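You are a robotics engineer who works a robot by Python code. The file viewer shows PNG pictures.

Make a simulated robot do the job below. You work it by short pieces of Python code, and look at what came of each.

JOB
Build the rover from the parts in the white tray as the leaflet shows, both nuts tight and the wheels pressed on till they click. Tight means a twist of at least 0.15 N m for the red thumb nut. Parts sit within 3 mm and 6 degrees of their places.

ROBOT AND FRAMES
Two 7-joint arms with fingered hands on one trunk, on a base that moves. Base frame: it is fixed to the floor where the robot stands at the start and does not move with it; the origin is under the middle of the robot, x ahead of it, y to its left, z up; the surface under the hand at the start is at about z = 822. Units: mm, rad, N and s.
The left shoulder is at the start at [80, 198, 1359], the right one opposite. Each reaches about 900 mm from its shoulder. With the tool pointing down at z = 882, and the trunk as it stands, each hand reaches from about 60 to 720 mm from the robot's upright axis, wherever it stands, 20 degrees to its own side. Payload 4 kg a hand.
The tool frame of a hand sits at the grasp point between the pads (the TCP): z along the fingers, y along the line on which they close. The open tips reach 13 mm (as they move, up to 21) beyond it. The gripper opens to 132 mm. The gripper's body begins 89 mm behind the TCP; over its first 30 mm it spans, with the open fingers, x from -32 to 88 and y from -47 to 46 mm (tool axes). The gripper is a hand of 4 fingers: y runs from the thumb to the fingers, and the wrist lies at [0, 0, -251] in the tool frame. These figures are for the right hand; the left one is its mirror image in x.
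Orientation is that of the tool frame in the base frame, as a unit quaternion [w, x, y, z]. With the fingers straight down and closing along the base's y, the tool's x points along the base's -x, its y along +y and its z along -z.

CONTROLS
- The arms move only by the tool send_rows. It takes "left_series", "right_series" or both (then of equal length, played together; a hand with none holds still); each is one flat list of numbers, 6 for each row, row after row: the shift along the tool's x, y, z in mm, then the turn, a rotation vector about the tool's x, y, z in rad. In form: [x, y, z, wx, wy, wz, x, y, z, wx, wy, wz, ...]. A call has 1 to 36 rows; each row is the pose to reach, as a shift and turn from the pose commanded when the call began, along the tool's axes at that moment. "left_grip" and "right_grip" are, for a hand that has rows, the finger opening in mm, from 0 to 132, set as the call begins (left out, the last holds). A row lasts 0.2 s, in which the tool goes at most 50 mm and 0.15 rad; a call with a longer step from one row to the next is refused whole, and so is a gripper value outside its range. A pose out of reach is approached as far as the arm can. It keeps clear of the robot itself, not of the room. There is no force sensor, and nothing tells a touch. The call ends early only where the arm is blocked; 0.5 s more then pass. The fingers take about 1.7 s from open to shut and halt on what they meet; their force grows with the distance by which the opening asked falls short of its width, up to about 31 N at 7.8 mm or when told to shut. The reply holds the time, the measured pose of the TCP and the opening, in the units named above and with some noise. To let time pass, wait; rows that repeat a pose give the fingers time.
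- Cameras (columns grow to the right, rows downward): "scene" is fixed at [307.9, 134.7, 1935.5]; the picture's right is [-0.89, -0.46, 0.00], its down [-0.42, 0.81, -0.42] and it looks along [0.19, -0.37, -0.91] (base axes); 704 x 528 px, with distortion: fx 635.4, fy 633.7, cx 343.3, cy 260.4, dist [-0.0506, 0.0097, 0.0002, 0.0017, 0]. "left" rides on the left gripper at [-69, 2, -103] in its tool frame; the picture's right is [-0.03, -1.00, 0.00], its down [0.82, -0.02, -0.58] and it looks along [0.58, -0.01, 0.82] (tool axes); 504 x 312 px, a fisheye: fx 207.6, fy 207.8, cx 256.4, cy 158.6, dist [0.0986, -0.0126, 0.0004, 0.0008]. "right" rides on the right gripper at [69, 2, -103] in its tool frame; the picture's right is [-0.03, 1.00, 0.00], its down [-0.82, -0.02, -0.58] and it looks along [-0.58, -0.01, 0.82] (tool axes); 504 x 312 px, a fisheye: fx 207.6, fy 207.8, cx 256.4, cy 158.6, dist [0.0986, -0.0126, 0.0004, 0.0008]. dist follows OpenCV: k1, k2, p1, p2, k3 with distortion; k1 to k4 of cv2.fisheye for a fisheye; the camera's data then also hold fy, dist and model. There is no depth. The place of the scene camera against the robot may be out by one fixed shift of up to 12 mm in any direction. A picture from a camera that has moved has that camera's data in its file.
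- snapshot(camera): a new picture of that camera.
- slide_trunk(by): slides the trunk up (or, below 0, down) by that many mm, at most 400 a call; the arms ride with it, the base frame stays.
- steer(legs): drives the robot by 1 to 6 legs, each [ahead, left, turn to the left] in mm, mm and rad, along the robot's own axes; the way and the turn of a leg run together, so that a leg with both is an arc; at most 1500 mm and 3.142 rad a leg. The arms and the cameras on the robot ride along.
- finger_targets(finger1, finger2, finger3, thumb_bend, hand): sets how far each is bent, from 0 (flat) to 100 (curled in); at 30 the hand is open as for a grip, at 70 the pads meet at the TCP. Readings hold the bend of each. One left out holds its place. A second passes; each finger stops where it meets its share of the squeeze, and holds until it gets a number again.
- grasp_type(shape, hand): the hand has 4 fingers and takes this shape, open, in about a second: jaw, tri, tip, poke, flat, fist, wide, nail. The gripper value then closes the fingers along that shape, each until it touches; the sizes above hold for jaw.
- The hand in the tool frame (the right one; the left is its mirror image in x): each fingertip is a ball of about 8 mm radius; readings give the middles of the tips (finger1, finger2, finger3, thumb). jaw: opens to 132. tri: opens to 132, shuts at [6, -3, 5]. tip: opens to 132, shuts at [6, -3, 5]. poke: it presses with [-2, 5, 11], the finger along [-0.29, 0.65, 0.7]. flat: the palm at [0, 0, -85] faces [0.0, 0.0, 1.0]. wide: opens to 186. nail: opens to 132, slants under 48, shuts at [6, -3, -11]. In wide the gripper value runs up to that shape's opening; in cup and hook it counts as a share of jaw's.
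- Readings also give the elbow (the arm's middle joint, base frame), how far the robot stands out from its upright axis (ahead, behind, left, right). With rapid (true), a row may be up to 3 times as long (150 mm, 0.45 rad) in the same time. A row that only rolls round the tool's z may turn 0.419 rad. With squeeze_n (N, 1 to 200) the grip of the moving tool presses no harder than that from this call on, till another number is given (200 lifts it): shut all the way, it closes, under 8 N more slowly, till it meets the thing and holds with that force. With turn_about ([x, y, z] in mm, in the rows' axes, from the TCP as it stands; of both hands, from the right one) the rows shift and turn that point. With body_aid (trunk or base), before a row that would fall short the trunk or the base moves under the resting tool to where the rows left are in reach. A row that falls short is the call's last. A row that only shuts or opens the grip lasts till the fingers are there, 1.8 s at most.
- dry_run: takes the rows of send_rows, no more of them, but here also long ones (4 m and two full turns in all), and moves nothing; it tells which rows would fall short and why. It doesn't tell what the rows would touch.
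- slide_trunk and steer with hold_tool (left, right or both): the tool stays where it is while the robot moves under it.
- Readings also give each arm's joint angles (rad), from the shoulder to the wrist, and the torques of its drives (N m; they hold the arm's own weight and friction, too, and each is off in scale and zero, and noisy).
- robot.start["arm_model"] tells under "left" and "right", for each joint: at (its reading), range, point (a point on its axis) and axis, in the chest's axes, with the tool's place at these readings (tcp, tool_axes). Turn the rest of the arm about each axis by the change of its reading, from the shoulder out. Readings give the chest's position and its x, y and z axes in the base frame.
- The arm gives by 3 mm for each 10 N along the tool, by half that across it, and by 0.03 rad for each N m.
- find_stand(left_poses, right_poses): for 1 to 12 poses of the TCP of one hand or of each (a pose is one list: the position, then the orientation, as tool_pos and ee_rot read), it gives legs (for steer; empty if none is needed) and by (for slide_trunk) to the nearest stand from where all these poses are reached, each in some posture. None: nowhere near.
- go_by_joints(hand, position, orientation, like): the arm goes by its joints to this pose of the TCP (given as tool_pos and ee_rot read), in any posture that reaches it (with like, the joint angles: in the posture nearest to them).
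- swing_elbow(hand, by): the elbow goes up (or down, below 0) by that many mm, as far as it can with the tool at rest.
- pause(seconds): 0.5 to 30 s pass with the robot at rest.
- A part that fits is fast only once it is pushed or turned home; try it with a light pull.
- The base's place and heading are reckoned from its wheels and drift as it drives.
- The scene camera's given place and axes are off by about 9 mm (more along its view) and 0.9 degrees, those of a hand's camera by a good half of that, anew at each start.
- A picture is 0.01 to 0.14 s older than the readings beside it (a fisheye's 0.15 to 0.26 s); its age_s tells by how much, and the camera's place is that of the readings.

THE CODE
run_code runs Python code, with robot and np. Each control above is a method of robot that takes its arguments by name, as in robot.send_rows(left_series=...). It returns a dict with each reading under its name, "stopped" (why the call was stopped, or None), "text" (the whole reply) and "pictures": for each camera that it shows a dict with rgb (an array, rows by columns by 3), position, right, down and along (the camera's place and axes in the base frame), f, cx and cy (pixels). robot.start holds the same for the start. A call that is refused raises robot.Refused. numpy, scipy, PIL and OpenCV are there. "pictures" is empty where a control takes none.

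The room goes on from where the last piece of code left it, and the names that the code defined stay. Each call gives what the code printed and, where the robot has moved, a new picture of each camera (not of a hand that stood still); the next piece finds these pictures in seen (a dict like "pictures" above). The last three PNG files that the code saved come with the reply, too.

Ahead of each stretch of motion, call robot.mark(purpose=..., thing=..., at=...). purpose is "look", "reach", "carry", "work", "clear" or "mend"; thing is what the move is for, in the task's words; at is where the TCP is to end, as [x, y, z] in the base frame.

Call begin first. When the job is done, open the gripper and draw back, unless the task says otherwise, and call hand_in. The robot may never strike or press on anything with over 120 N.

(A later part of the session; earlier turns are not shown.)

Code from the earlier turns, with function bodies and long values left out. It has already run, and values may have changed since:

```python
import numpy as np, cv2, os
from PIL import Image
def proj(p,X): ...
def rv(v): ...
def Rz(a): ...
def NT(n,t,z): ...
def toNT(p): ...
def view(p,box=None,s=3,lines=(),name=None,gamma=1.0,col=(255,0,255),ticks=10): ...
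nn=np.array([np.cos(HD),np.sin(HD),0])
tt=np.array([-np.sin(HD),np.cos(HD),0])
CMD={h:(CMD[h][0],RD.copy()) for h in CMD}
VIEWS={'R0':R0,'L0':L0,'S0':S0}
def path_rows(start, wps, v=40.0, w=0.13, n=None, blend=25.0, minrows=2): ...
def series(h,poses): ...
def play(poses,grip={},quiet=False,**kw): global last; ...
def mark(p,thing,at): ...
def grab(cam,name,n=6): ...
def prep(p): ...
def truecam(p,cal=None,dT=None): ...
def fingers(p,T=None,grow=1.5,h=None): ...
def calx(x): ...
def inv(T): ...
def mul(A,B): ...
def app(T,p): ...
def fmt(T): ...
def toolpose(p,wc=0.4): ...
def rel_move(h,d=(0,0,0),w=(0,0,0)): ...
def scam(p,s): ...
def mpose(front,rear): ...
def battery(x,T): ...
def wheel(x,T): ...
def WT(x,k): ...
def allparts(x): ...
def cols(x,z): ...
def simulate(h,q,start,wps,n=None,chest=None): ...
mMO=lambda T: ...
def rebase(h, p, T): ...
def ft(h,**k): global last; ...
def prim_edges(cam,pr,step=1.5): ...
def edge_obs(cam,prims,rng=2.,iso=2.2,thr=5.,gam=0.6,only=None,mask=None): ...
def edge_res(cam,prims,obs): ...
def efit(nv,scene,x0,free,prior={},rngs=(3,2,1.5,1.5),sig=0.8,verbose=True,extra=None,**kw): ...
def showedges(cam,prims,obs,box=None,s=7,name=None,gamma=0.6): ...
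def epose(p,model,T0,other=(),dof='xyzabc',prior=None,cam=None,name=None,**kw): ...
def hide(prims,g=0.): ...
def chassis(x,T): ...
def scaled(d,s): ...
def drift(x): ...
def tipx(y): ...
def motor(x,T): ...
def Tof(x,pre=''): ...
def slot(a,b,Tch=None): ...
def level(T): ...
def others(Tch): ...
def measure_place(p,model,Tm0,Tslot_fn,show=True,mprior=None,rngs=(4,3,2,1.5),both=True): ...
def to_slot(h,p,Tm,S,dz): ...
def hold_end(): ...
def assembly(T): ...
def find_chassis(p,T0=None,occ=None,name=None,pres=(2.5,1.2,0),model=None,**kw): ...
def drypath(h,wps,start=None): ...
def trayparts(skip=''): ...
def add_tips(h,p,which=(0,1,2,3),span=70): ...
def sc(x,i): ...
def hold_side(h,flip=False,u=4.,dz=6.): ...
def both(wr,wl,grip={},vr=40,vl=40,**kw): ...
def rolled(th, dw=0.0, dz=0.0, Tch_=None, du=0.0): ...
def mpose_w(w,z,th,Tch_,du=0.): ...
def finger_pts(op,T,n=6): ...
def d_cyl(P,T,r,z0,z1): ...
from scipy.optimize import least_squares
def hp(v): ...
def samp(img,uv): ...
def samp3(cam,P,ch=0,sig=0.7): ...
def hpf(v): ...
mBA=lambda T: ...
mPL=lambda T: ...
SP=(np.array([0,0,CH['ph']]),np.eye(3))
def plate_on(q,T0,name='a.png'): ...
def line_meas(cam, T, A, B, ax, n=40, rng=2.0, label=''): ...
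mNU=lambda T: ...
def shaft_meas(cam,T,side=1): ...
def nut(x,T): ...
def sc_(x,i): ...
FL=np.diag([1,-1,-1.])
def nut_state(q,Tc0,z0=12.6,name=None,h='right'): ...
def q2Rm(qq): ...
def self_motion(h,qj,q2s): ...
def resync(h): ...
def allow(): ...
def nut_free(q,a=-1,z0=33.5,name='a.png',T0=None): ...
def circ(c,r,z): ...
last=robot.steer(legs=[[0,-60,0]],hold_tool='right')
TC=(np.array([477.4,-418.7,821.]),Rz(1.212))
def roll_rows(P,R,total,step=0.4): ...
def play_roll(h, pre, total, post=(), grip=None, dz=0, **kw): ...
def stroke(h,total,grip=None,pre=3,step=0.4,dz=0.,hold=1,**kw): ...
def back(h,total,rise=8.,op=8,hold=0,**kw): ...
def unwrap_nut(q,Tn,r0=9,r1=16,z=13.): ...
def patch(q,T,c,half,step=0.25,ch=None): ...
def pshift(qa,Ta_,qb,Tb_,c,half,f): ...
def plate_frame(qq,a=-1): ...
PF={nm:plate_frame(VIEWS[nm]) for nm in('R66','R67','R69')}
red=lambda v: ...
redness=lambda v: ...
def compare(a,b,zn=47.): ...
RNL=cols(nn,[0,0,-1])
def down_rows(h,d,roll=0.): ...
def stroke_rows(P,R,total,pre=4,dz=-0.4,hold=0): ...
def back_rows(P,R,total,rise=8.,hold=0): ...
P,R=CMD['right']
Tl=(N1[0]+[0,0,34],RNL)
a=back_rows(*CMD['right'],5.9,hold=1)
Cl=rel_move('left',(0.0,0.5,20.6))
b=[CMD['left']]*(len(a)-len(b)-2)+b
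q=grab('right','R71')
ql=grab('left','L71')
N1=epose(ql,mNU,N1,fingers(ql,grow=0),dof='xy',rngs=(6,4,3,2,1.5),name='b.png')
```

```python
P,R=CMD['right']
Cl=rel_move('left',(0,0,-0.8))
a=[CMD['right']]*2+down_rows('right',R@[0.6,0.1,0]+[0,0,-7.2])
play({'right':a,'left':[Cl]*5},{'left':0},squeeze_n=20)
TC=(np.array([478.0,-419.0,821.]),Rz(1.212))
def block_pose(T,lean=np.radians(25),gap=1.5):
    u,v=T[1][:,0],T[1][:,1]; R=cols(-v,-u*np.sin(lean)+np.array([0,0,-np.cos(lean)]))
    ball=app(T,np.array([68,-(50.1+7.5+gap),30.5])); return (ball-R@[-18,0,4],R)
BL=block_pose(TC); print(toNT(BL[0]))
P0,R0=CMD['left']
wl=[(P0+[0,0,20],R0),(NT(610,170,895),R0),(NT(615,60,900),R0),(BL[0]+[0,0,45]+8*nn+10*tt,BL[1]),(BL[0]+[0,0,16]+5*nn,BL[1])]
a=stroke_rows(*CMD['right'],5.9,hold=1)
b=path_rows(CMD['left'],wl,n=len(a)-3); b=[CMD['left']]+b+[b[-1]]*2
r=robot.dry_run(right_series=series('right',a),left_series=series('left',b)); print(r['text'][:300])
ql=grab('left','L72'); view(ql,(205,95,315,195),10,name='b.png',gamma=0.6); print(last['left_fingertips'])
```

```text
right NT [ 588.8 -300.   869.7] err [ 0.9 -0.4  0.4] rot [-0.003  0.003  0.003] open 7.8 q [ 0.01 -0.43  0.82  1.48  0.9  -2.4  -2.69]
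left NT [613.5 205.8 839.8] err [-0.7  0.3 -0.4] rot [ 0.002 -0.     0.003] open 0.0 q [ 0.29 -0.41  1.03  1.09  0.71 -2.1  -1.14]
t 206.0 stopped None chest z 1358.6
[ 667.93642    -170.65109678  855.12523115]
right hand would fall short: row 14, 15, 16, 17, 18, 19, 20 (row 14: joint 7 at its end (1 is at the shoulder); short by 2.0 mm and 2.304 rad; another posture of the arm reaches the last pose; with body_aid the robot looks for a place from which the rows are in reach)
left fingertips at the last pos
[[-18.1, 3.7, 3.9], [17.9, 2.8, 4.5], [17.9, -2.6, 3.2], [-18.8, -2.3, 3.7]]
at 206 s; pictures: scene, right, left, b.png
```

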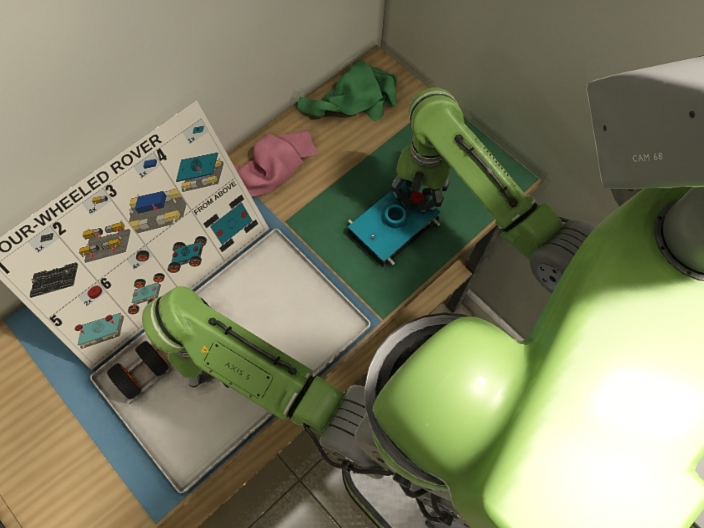

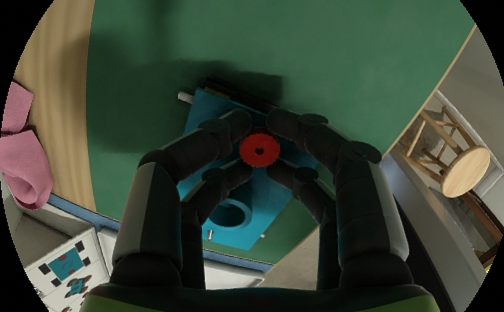

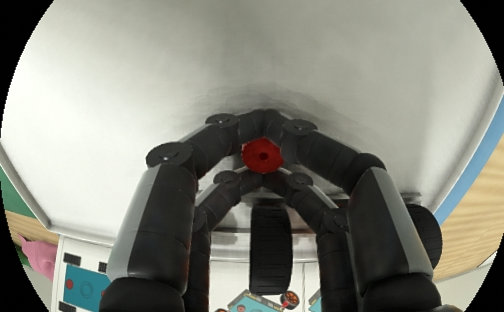

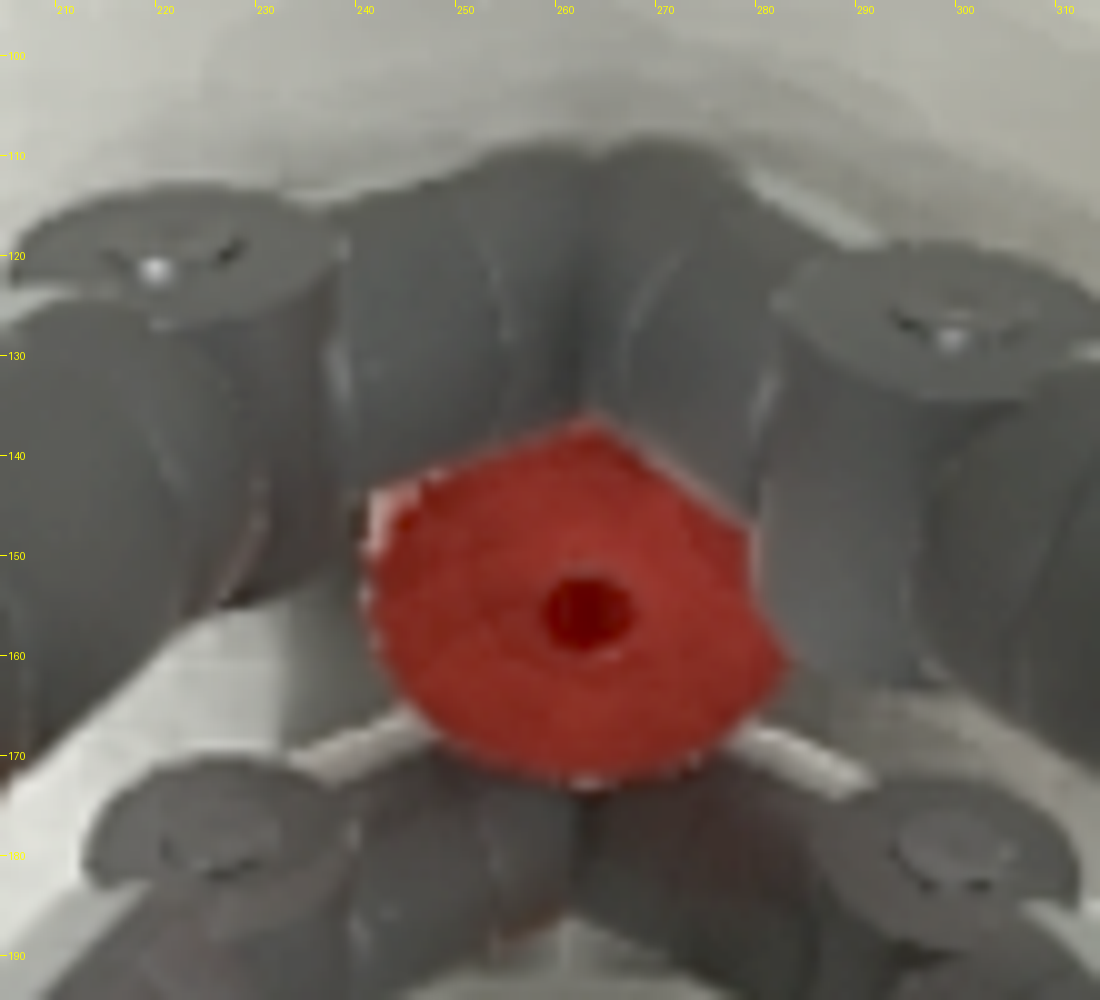

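```python
def series_u(h,ps):
    s_=np.array(series(h,ps)).reshape(-1,6)
    if np.abs(s_[:,3:5]).max()<1e-3: s_[:,5]=np.unwrap(np.r_[0,s_[:,5]])[1:]; s_[:,3:5]=0
    return [float(x) for x in s_.ravel()]
r=robot.dry_run(right_series=series_u('right',a),left_series=series('left',b)); print(r['text'][:400])
# the right hand's whole roll with the left at its stop pose
a2=[CMD['right']]*len(b)+stroke_rows(*CMD['right'],5.9,pre=0)[1:]; b2=b+[BL]*(len(a2)-len(b))
a2=a2[::1][-36:]; b2=b2[-36:]
r=robot.dry_run(right_series=series_u('right',a2),left_series=series('left',b2)); print(r['text'][:400])
```

```text
every row is in reach
left fingertips at the last pose, as now bent (base frame): [[560.0, -381.0, 869.0], [594.0, -392.0, 868.0], [596.0, -387.0, 867.0], [561.0, -374.0, 866.0]]
right fingertips at the last pose, as now bent (base frame): [[455.0, -498.0, 864.0], [438.0, -466.0, 864.0], [460.0, -455.0, 864.0], [476.0, -487.0, 864.0]]
every row is in reach
left fingertips at the last pose, as now bent (base frame): [[555.0, -379.0, 853.0], [589.0, -391.0, 852.0], [591.0, -385.0, 851.0], [556.0, -373.0, 850.0]]
right fingertips at the last pose, as now bent (base frame): [[455.0, -498.0, 864.0], [438.0, -466.0, 864.0], [460.0, -455.0, 864.0], [476.0, -487.0, 864.0]]
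at 206 s; pictures: scene
```

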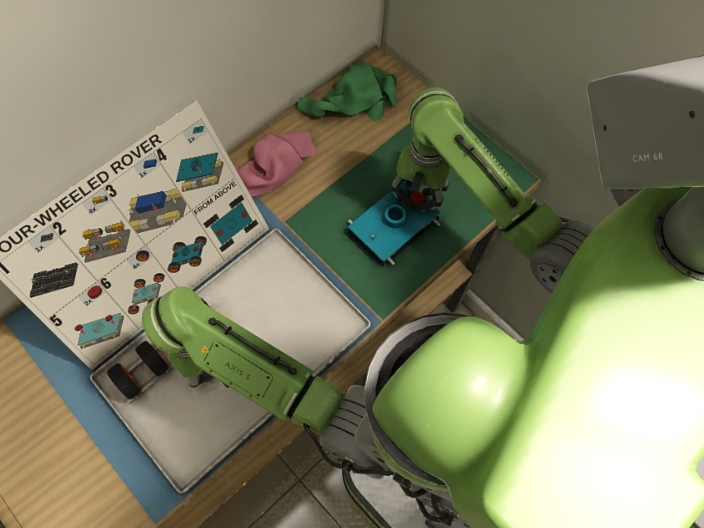

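```python
P,R=CMD['right']
a=stroke_rows(P+[0,0,-0.9],R,5.85,hold=1)
mark('work','red thumb nuts',P)
play({'right':a,'left':b},{'right':0},squeeze_n=20)
q=grab('right','R73'); print(last['right_fingertips'],last['right_joint torques'])
Tn,Tc_=nut_state(q,TC)
ql=grab('left','L73'); Tt=toolpose(ql)
Tl=epose(ql,mNU,mul(Tt,(np.array([0,0.,12.6]),FL)),fingers(ql,grow=0.),dof='yz',rngs=(5,4,3,2,1.5),verbose=False); print('left nut in tool',mul(inv(Tt),Tl)[0])
view(ql,(60,0,420,240),4.2,name='a.png',gamma=0.6,lines=[np.array([app(TC,np.array(c)) for c in((77.8,50,30.8),(77.8,-50,30.8),(0,-50,30.8),(-77.8,-50,30.8),(-77.8,50,30.8),(0,50,30.8),(77.8,50,30.8))])] if False else ())
```

```text
right NT [ 587.3 -299.2  866.8] err [-0.6  0.5 -1.2] rot [0.002 0.    0.005] open 0.1 q [ 0.01 -0.83  1.65  0.75  0.62 -1.91  2.87]
left NT [ 671.5 -171.6  869.8] err [-1.4 -1.  -1.3] rot [ 0.001 -0.003  0.001] open 0.0 q [-0.38 -0.11  1.    0.75  0.97 -1.79 -0.65]
t 211.6 stopped None chest z 1356.7
[[17.7, 2.4, 4.0], [-17.9, 3.9, 5.1], [-18.0, -1.9, 3.9], [18.3, -3.9, 4.9]] [-0.08, 5.1, 12.47, 6.0, 0.06, -0.07, 0.05]
nut in tool [-0.    0.41 14.04] nut in chassis [-54.15   1.41  31.49] tool [-53.86   1.14  45.53] chassis [ 475.92   -425.28    821.        1.2256    0.        0.    ]
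left nut in tool [ 0.          0.30495524 12.48818403]
at 212 s; pictures: scene, right, left, a.png
```

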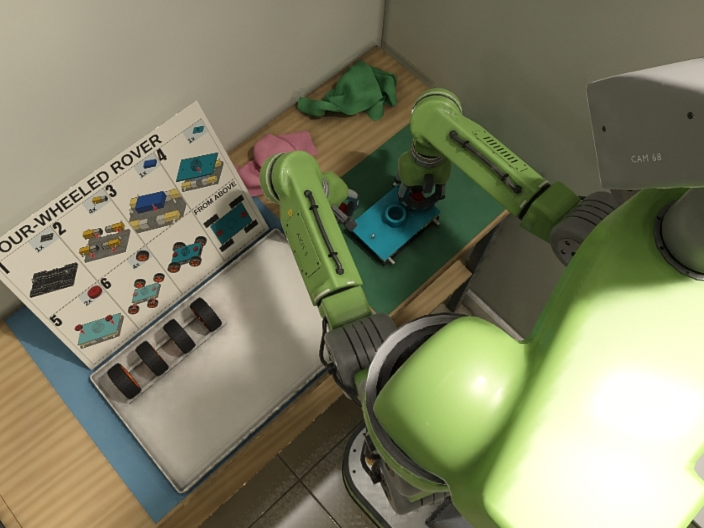

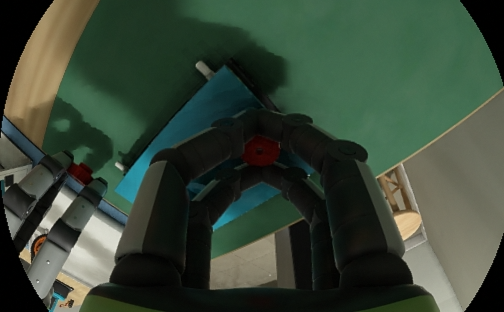

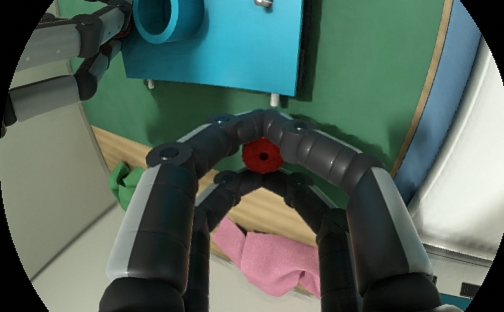

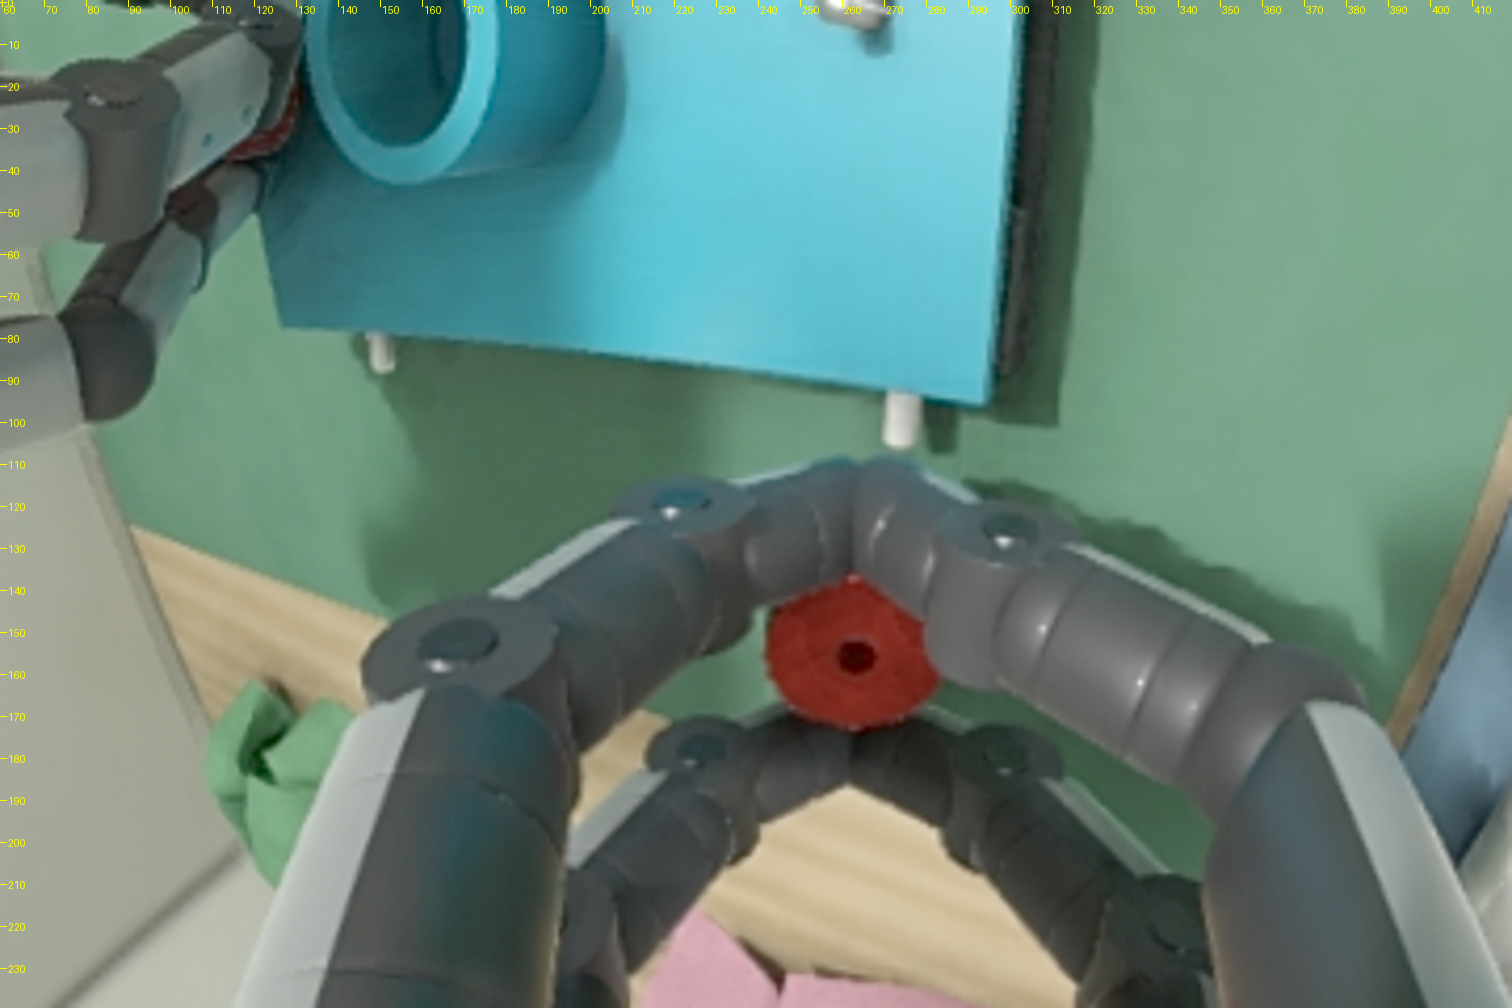

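```python
def hand_occ(q,other):
    p2=dict(q); T=(np.array(q['r'][other+'_tool_pos']),q2Rm(q['r'][other+'_ee_rot'])); return fingers(q,T=T,grow=3,h=other)
ql=VIEWS['L73']
Tp=epose(ql,mPL,mul(TC,SP),fingers(ql)+hand_occ(ql,'right'),prior=dict(b=0.005,c=0.005),rngs=(6,4,3,2,1.5),name='b.png'); TcL=mul(level(Tp),inv(SP)); print(fmt(TcL))
Cb=rebase('left',ql,block_pose(TcL,gap=1.5)); print(toNT(Cb[0]-CMD['left'][0]))
a=back_rows(*CMD['right'],5.85,hold=1)
b=path_rows(CMD['left'],[(Cb[0]+[0,0,3]+2*nn,Cb[1]),Cb],n=7)
play({'right':a,'left':b},{'right':8})
q=grab('right','R74'); Tn,Tc_=nut_free(q,z0=32.5,name=None)
PF['R74']=plate_frame(q); compare('R71','R74',zn=45.7)
ql=grab('left','L74')
Tp=epose(ql,mPL,mul(TcL,SP),fingers(ql)+hand_occ(ql,'right'),prior=dict(b=0.005,c=0.005),rngs=(6,4,3,2,1.5)); TcL=mul(level(Tp),inv(SP)); print(fmt(TcL),'ball',app(inv(TcL),app(toolpose(ql),np.array([-18,0,4.]))))
view(ql,(60,0,420,240),4.2,name='a.png',gamma=0.6)
```

```text
edge rms [(185, 0.21)] x=-3.39±0.59  y=-1.517±0.16  z=-3.77±0.59  a=0.01255±0.0022  b=0.001216±0.0041  c=0.00392±0.0045
[ 478.23   -422.71    817.23      1.2245    0.        0.    ]
[ -3.16416079  -2.04407829 -18.53525714]
right NT [ 588.6 -300.2  875.1] err [ 0.7 -0.5 -0.9] rot [-0.001  0.002  0.002] open 7.3 q [ 0.01 -0.47  0.9   1.46  0.93 -2.43 -2.67]
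left NT [ 668.5 -173.1  852.8] err [-1.3 -0.4  0.2] rot [ 0.004 -0.002 -0.001] open 0.0 q [-0.39 -0.12  1.02  0.69  0.94 -1.72 -0.69]
t 216.1 stopped None chest z 1352.4
edge rms [(191, 0.17)] x=-2.213±0.46  y=-0.9262±0.17  z=0.5613±0.38  a=0.01558±0.0031  b=0.002084±0.0032  c=-0.007156±0.0025
edge rms [(52, 0.46)] x=-0.06113±0.18  y=0.2129±0.14  z=0.9104±0.4
nut in chassis [-60.36   0.01  33.41] tool [-59.24   0.97  53.46] nut in tool [ 1.45 -0.44 20.05] chassis [ 478.09   -421.4     821.56      1.2276    0.        0.    ]
R71 R74 hole [-0.1   0.17] 0.23
R71 R74 nutfar [-0.27  0.08] 0.09
R71 R74 knob [-0.09 -0.19] 0.14
R71 R74 stud [-1.76 -0.13] 0.18
R71 R74 shaft [0.13 0.25] 0.21
R71 R74 chedge [0.14 0.37] 0.16
edge rms [(228, 0.24)] x=2.665±0.11  y=0.6539±0.065  z=2.911±0.12  a=0.0007223±0.0019  b=0.008279±0.0026  c=0.003794±0.0025
[ 478.52   -419.98    820.14      1.2253    0.        0.    ] ball [ 65.73410652 -59.75541521  29.15953135]
at 216 s; pictures: scene, right, left, b.png, a.png
```

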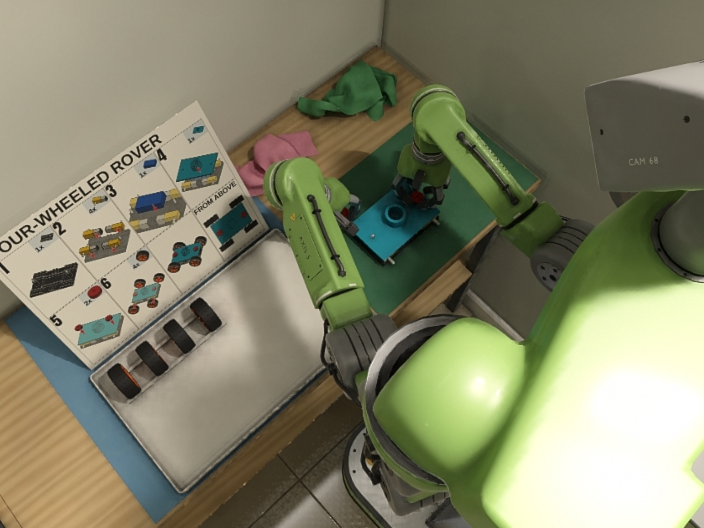

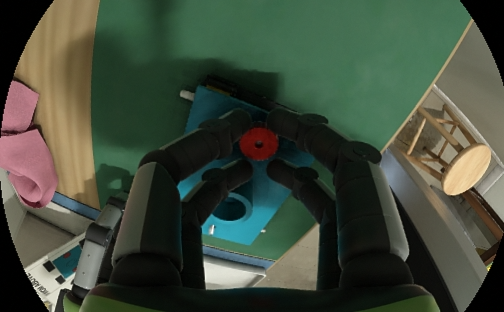

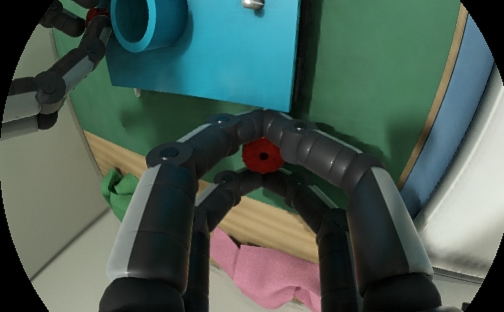

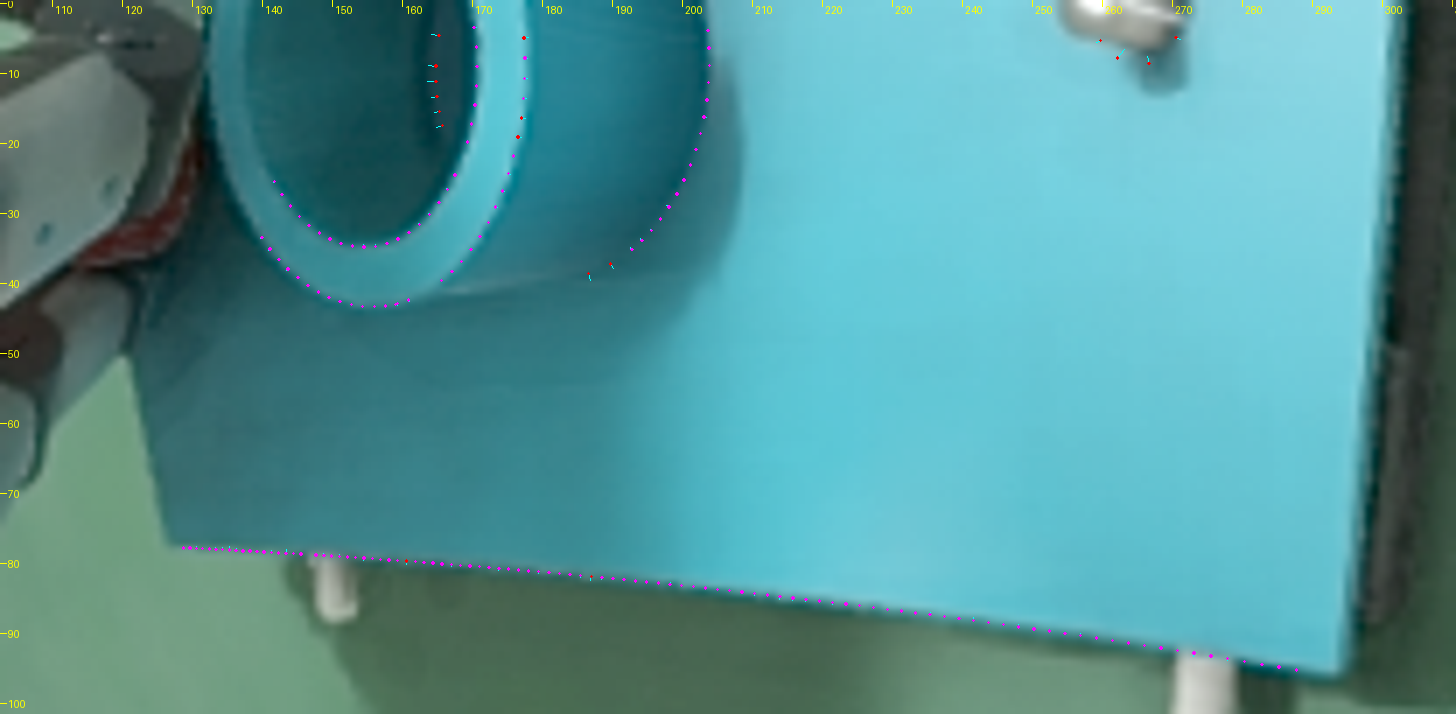

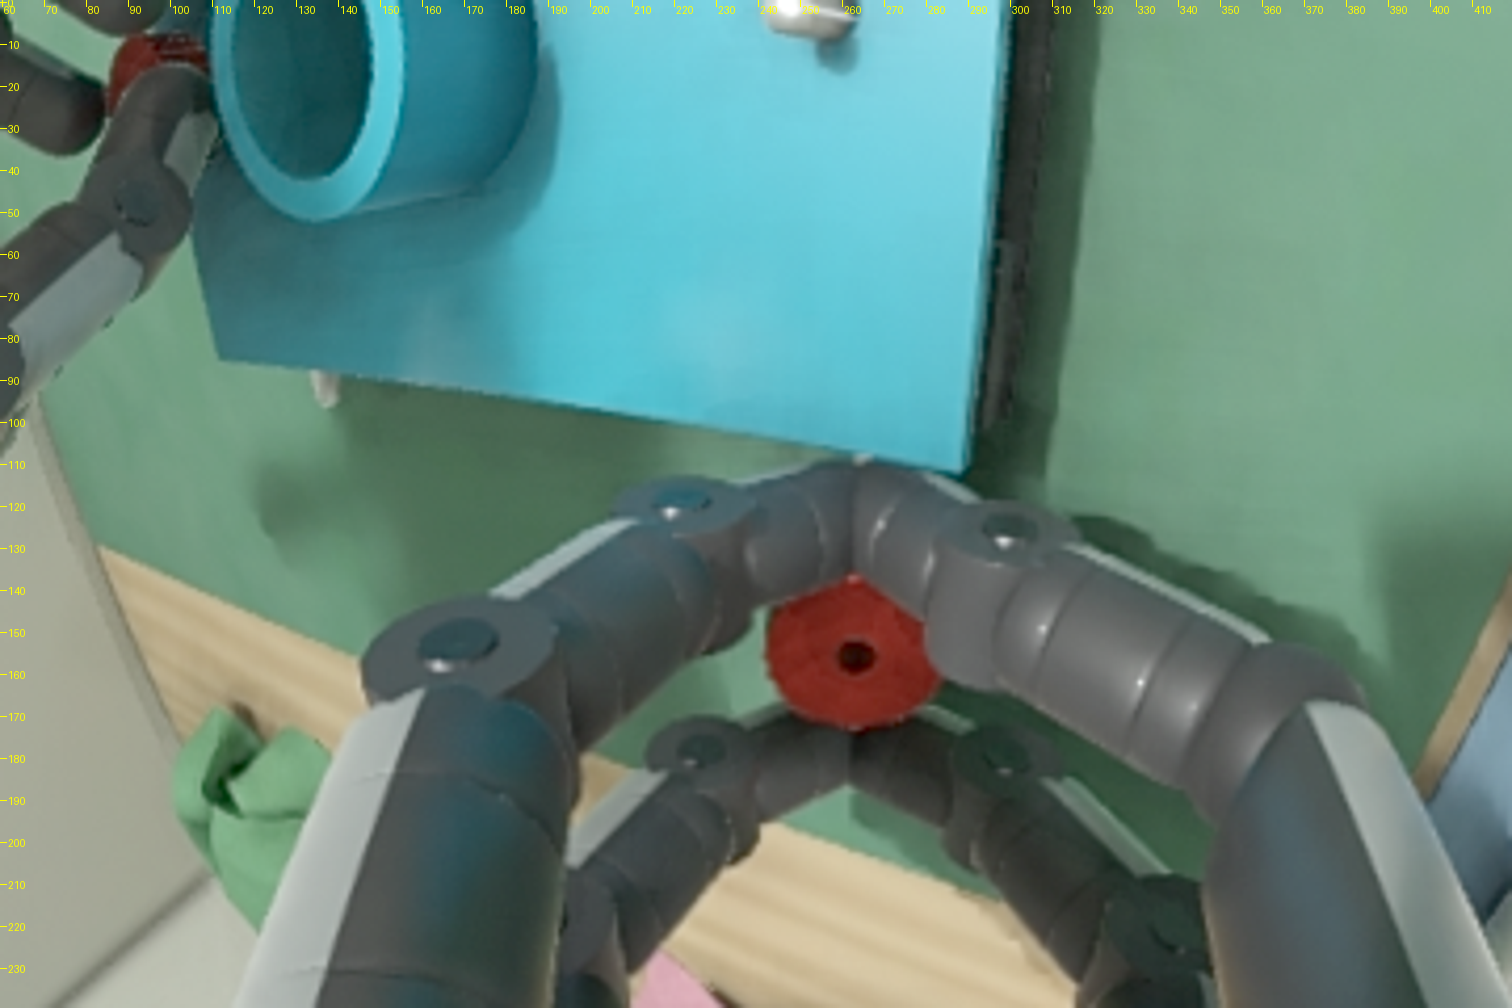

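```python
ims=[]
for nm in('R69','R71','R74'):
    qq=VIEWS[nm]; c=proj(truecam(qq),app(PF[nm],np.array([60,0,35.]))); c=np.array(c).reshape(-1)
    ims.append(np.array(view(qq,(int(c[0])-20,int(c[1])-20,int(c[0])+20,int(c[1])+20),11,gamma=0.6)))
ims2=[np.array(view(VIEWS[nm],(234,112,284,162),8.8,gamma=0.5)) for nm in('R69','R71','R74')]
Image.fromarray(np.concatenate([np.concatenate(ims,1),np.concatenate([i[:440,:440] for i in ims2],1)],0)).save('a.png')
compare('R67','R74',zn=46.5)
for nm in('R66','R67','R69','R71','R74'): print(nm,fmt(PF[nm]),toNT(toolpose(VIEWS[nm])[0]))
view(VIEWS['L74'],(60,0,140,60),14,name='b.png',gamma=0.5)
```

```text
R67 R74 hole [-0.99  0.24] 0.27
R67 R74 nutfar [-1.19 -0.27] 0.16
R67 R74 knob [0.02 0.43] 0.74
R67 R74 stud [-0.26 -0.56] 0.43
R67 R74 shaft [0.42 0.99] 0.25
R67 R74 chedge [-1.1   1.66] 0.42
R66 [ 477.67   -418.34    820.43      1.2157   -0.0113   -0.0002] [ 587.62479024 -298.6893585   876.03970287]
R67 [ 477.62   -418.33    821.28      1.2089   -0.0103   -0.0021] [ 587.08147745 -298.36729999  882.44288532]
R69 [ 479.03   -418.88    821.75      1.2088   -0.0085   -0.0011] [ 587.95951763 -297.45676787  875.92065037]
R71 [ 477.72   -419.47    822.15      1.2115   -0.0072    0.0017] [ 587.3766763  -298.45900113  876.10758191]
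R74 [ 478.1    -421.2     821.56      1.2276   -0.0072    0.002 ] [ 588.62991655 -299.95872537  875.02066872]
at 216 s; pictures: a.png, b.png
```

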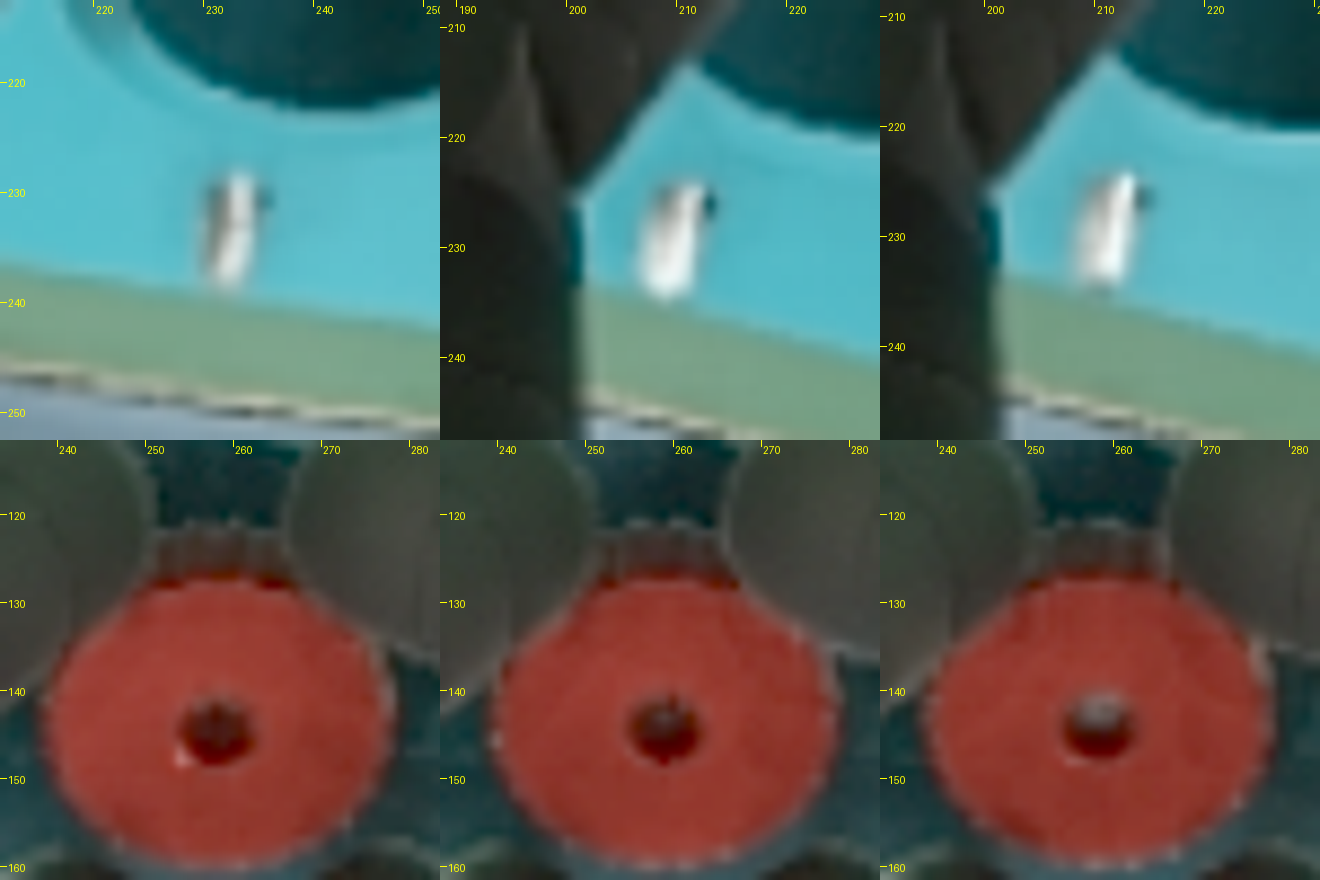

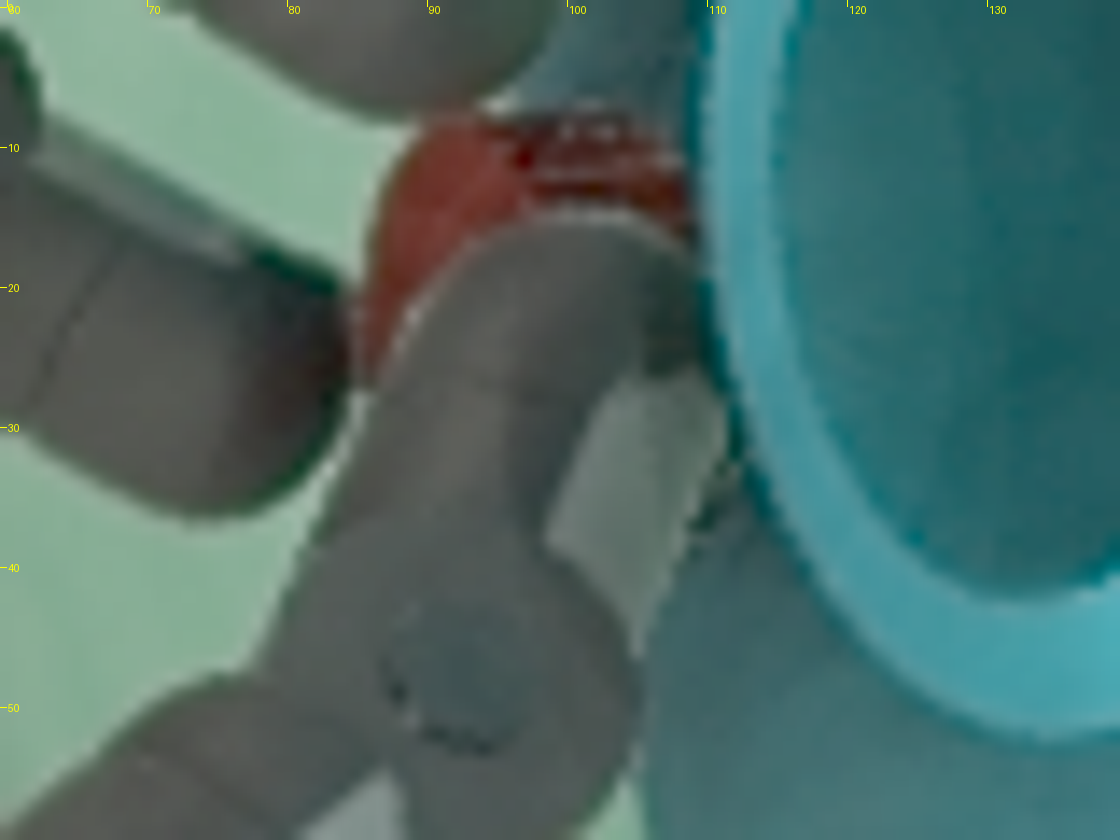

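```python
P,R=CMD['right']
play({'right':down_rows('right',R@[0.2,-0.3,0]+[0,0,-7.8])},quiet=True)
play({'right':stroke_rows(*CMD['right'],5.85,hold=1)},{'right':0},squeeze_n=20)
q=grab('right','R75'); print(last['right_fingertips'],last['right_joint torques'],last['left_joint torques'])
Tn,Tc_=nut_state(q,TC)
def left_check(name):
    global TcL
    ql=grab('left',name)
    Tp=epose(ql,mPL,mul(TcL,SP),fingers(ql)+hand_occ(ql,'right'),prior=dict(b=0.005,c=0.005),rngs=(8,6,4,3,2,1.5),verbose=False); TcL=mul(level(Tp),inv(SP)); print('L sees',fmt(Tp),'ball',app(inv(TcL),app(toolpose(ql),np.array([-18,0,4.]))).round(2))
    return ql
ql=left_check('L75'); view(ql,(60,0,420,240),4.2,name='a.png',gamma=0.6)
```

```text
right NT [ 586.  -301.9  868.8] err [-2.3 -2.1  1. ] rot [-0.004  0.006  0.   ] open 0.3 q [ 0.02 -0.82  1.62  0.82  0.65 -1.98  2.91]
t 221.9 stopped None chest z 1349.4
[[18.1, 2.3, 3.8], [-17.8, 6.3, 4.8], [-18.0, 1.0, 2.1], [17.9, -4.2, 5.1]] [-1.89, 5.6, 11.4, 5.32, 1.6, 2.06, 0.33] [-3.05, 11.7, 12.16, 6.98, 1.09, 0.61, 0.5]
nut in tool [0.   1.78 9.67] nut in chassis [-66.71  -0.56  38.5 ] tool [-65.21  -1.62  48.16] chassis [ 479.89   -417.68    820.84      1.1355    0.        0.    ]
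L sees [ 478.01   -407.05    855.35      1.1685   -0.0008   -0.0002] ball [ 57.   -61.5   21.04]
at 222 s; pictures: scene, right, a.png
```

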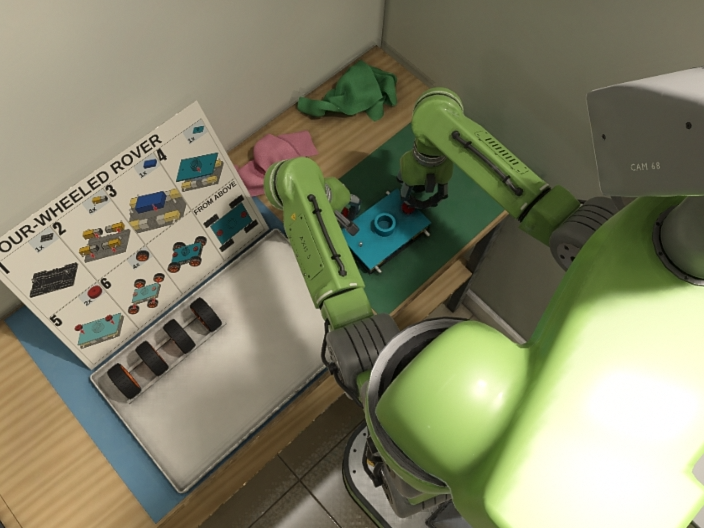

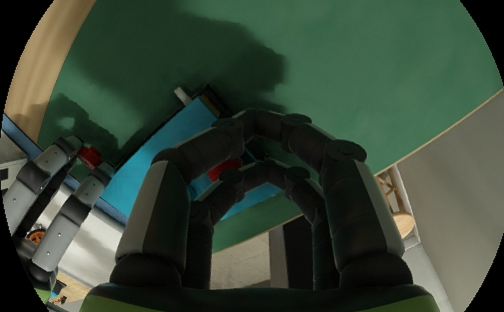

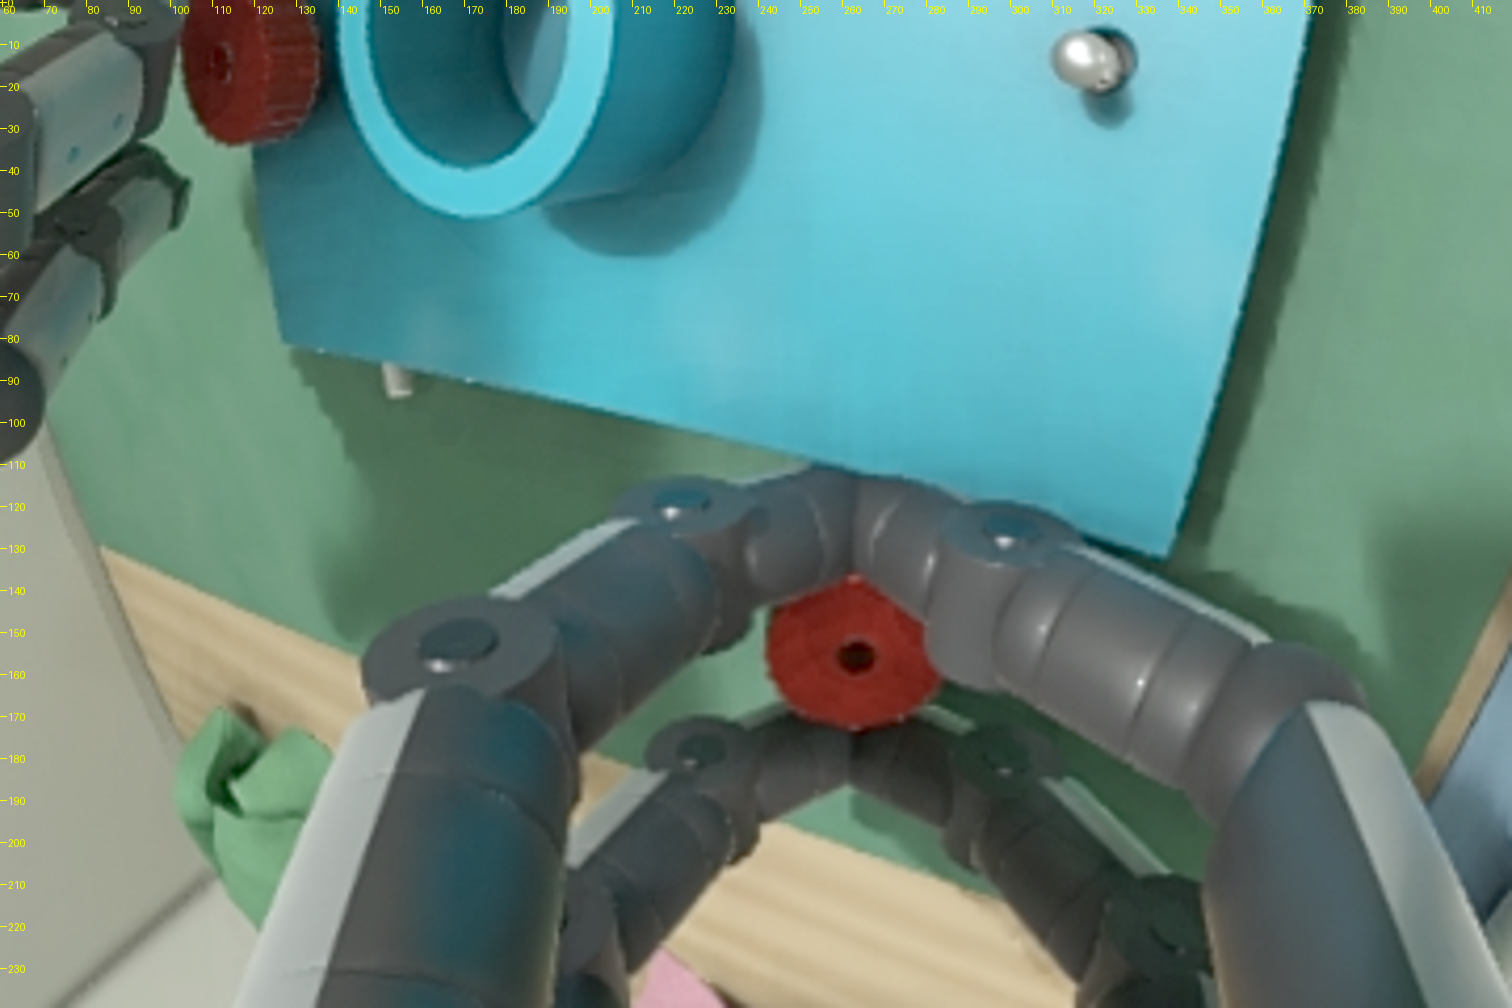

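```python
s=grab('scene','S75'); view(s,(325,160,465,285),10,name='a.png',gamma=0.7)
view(VIEWS['R75'],(40,50,360,260),5,name='b.png',gamma=0.5)
view(VIEWS['L75'],(0,0,220,130),7,name='c.png',gamma=0.5)
```

```text
at 222 s; pictures: a.png, b.png, c.png
```

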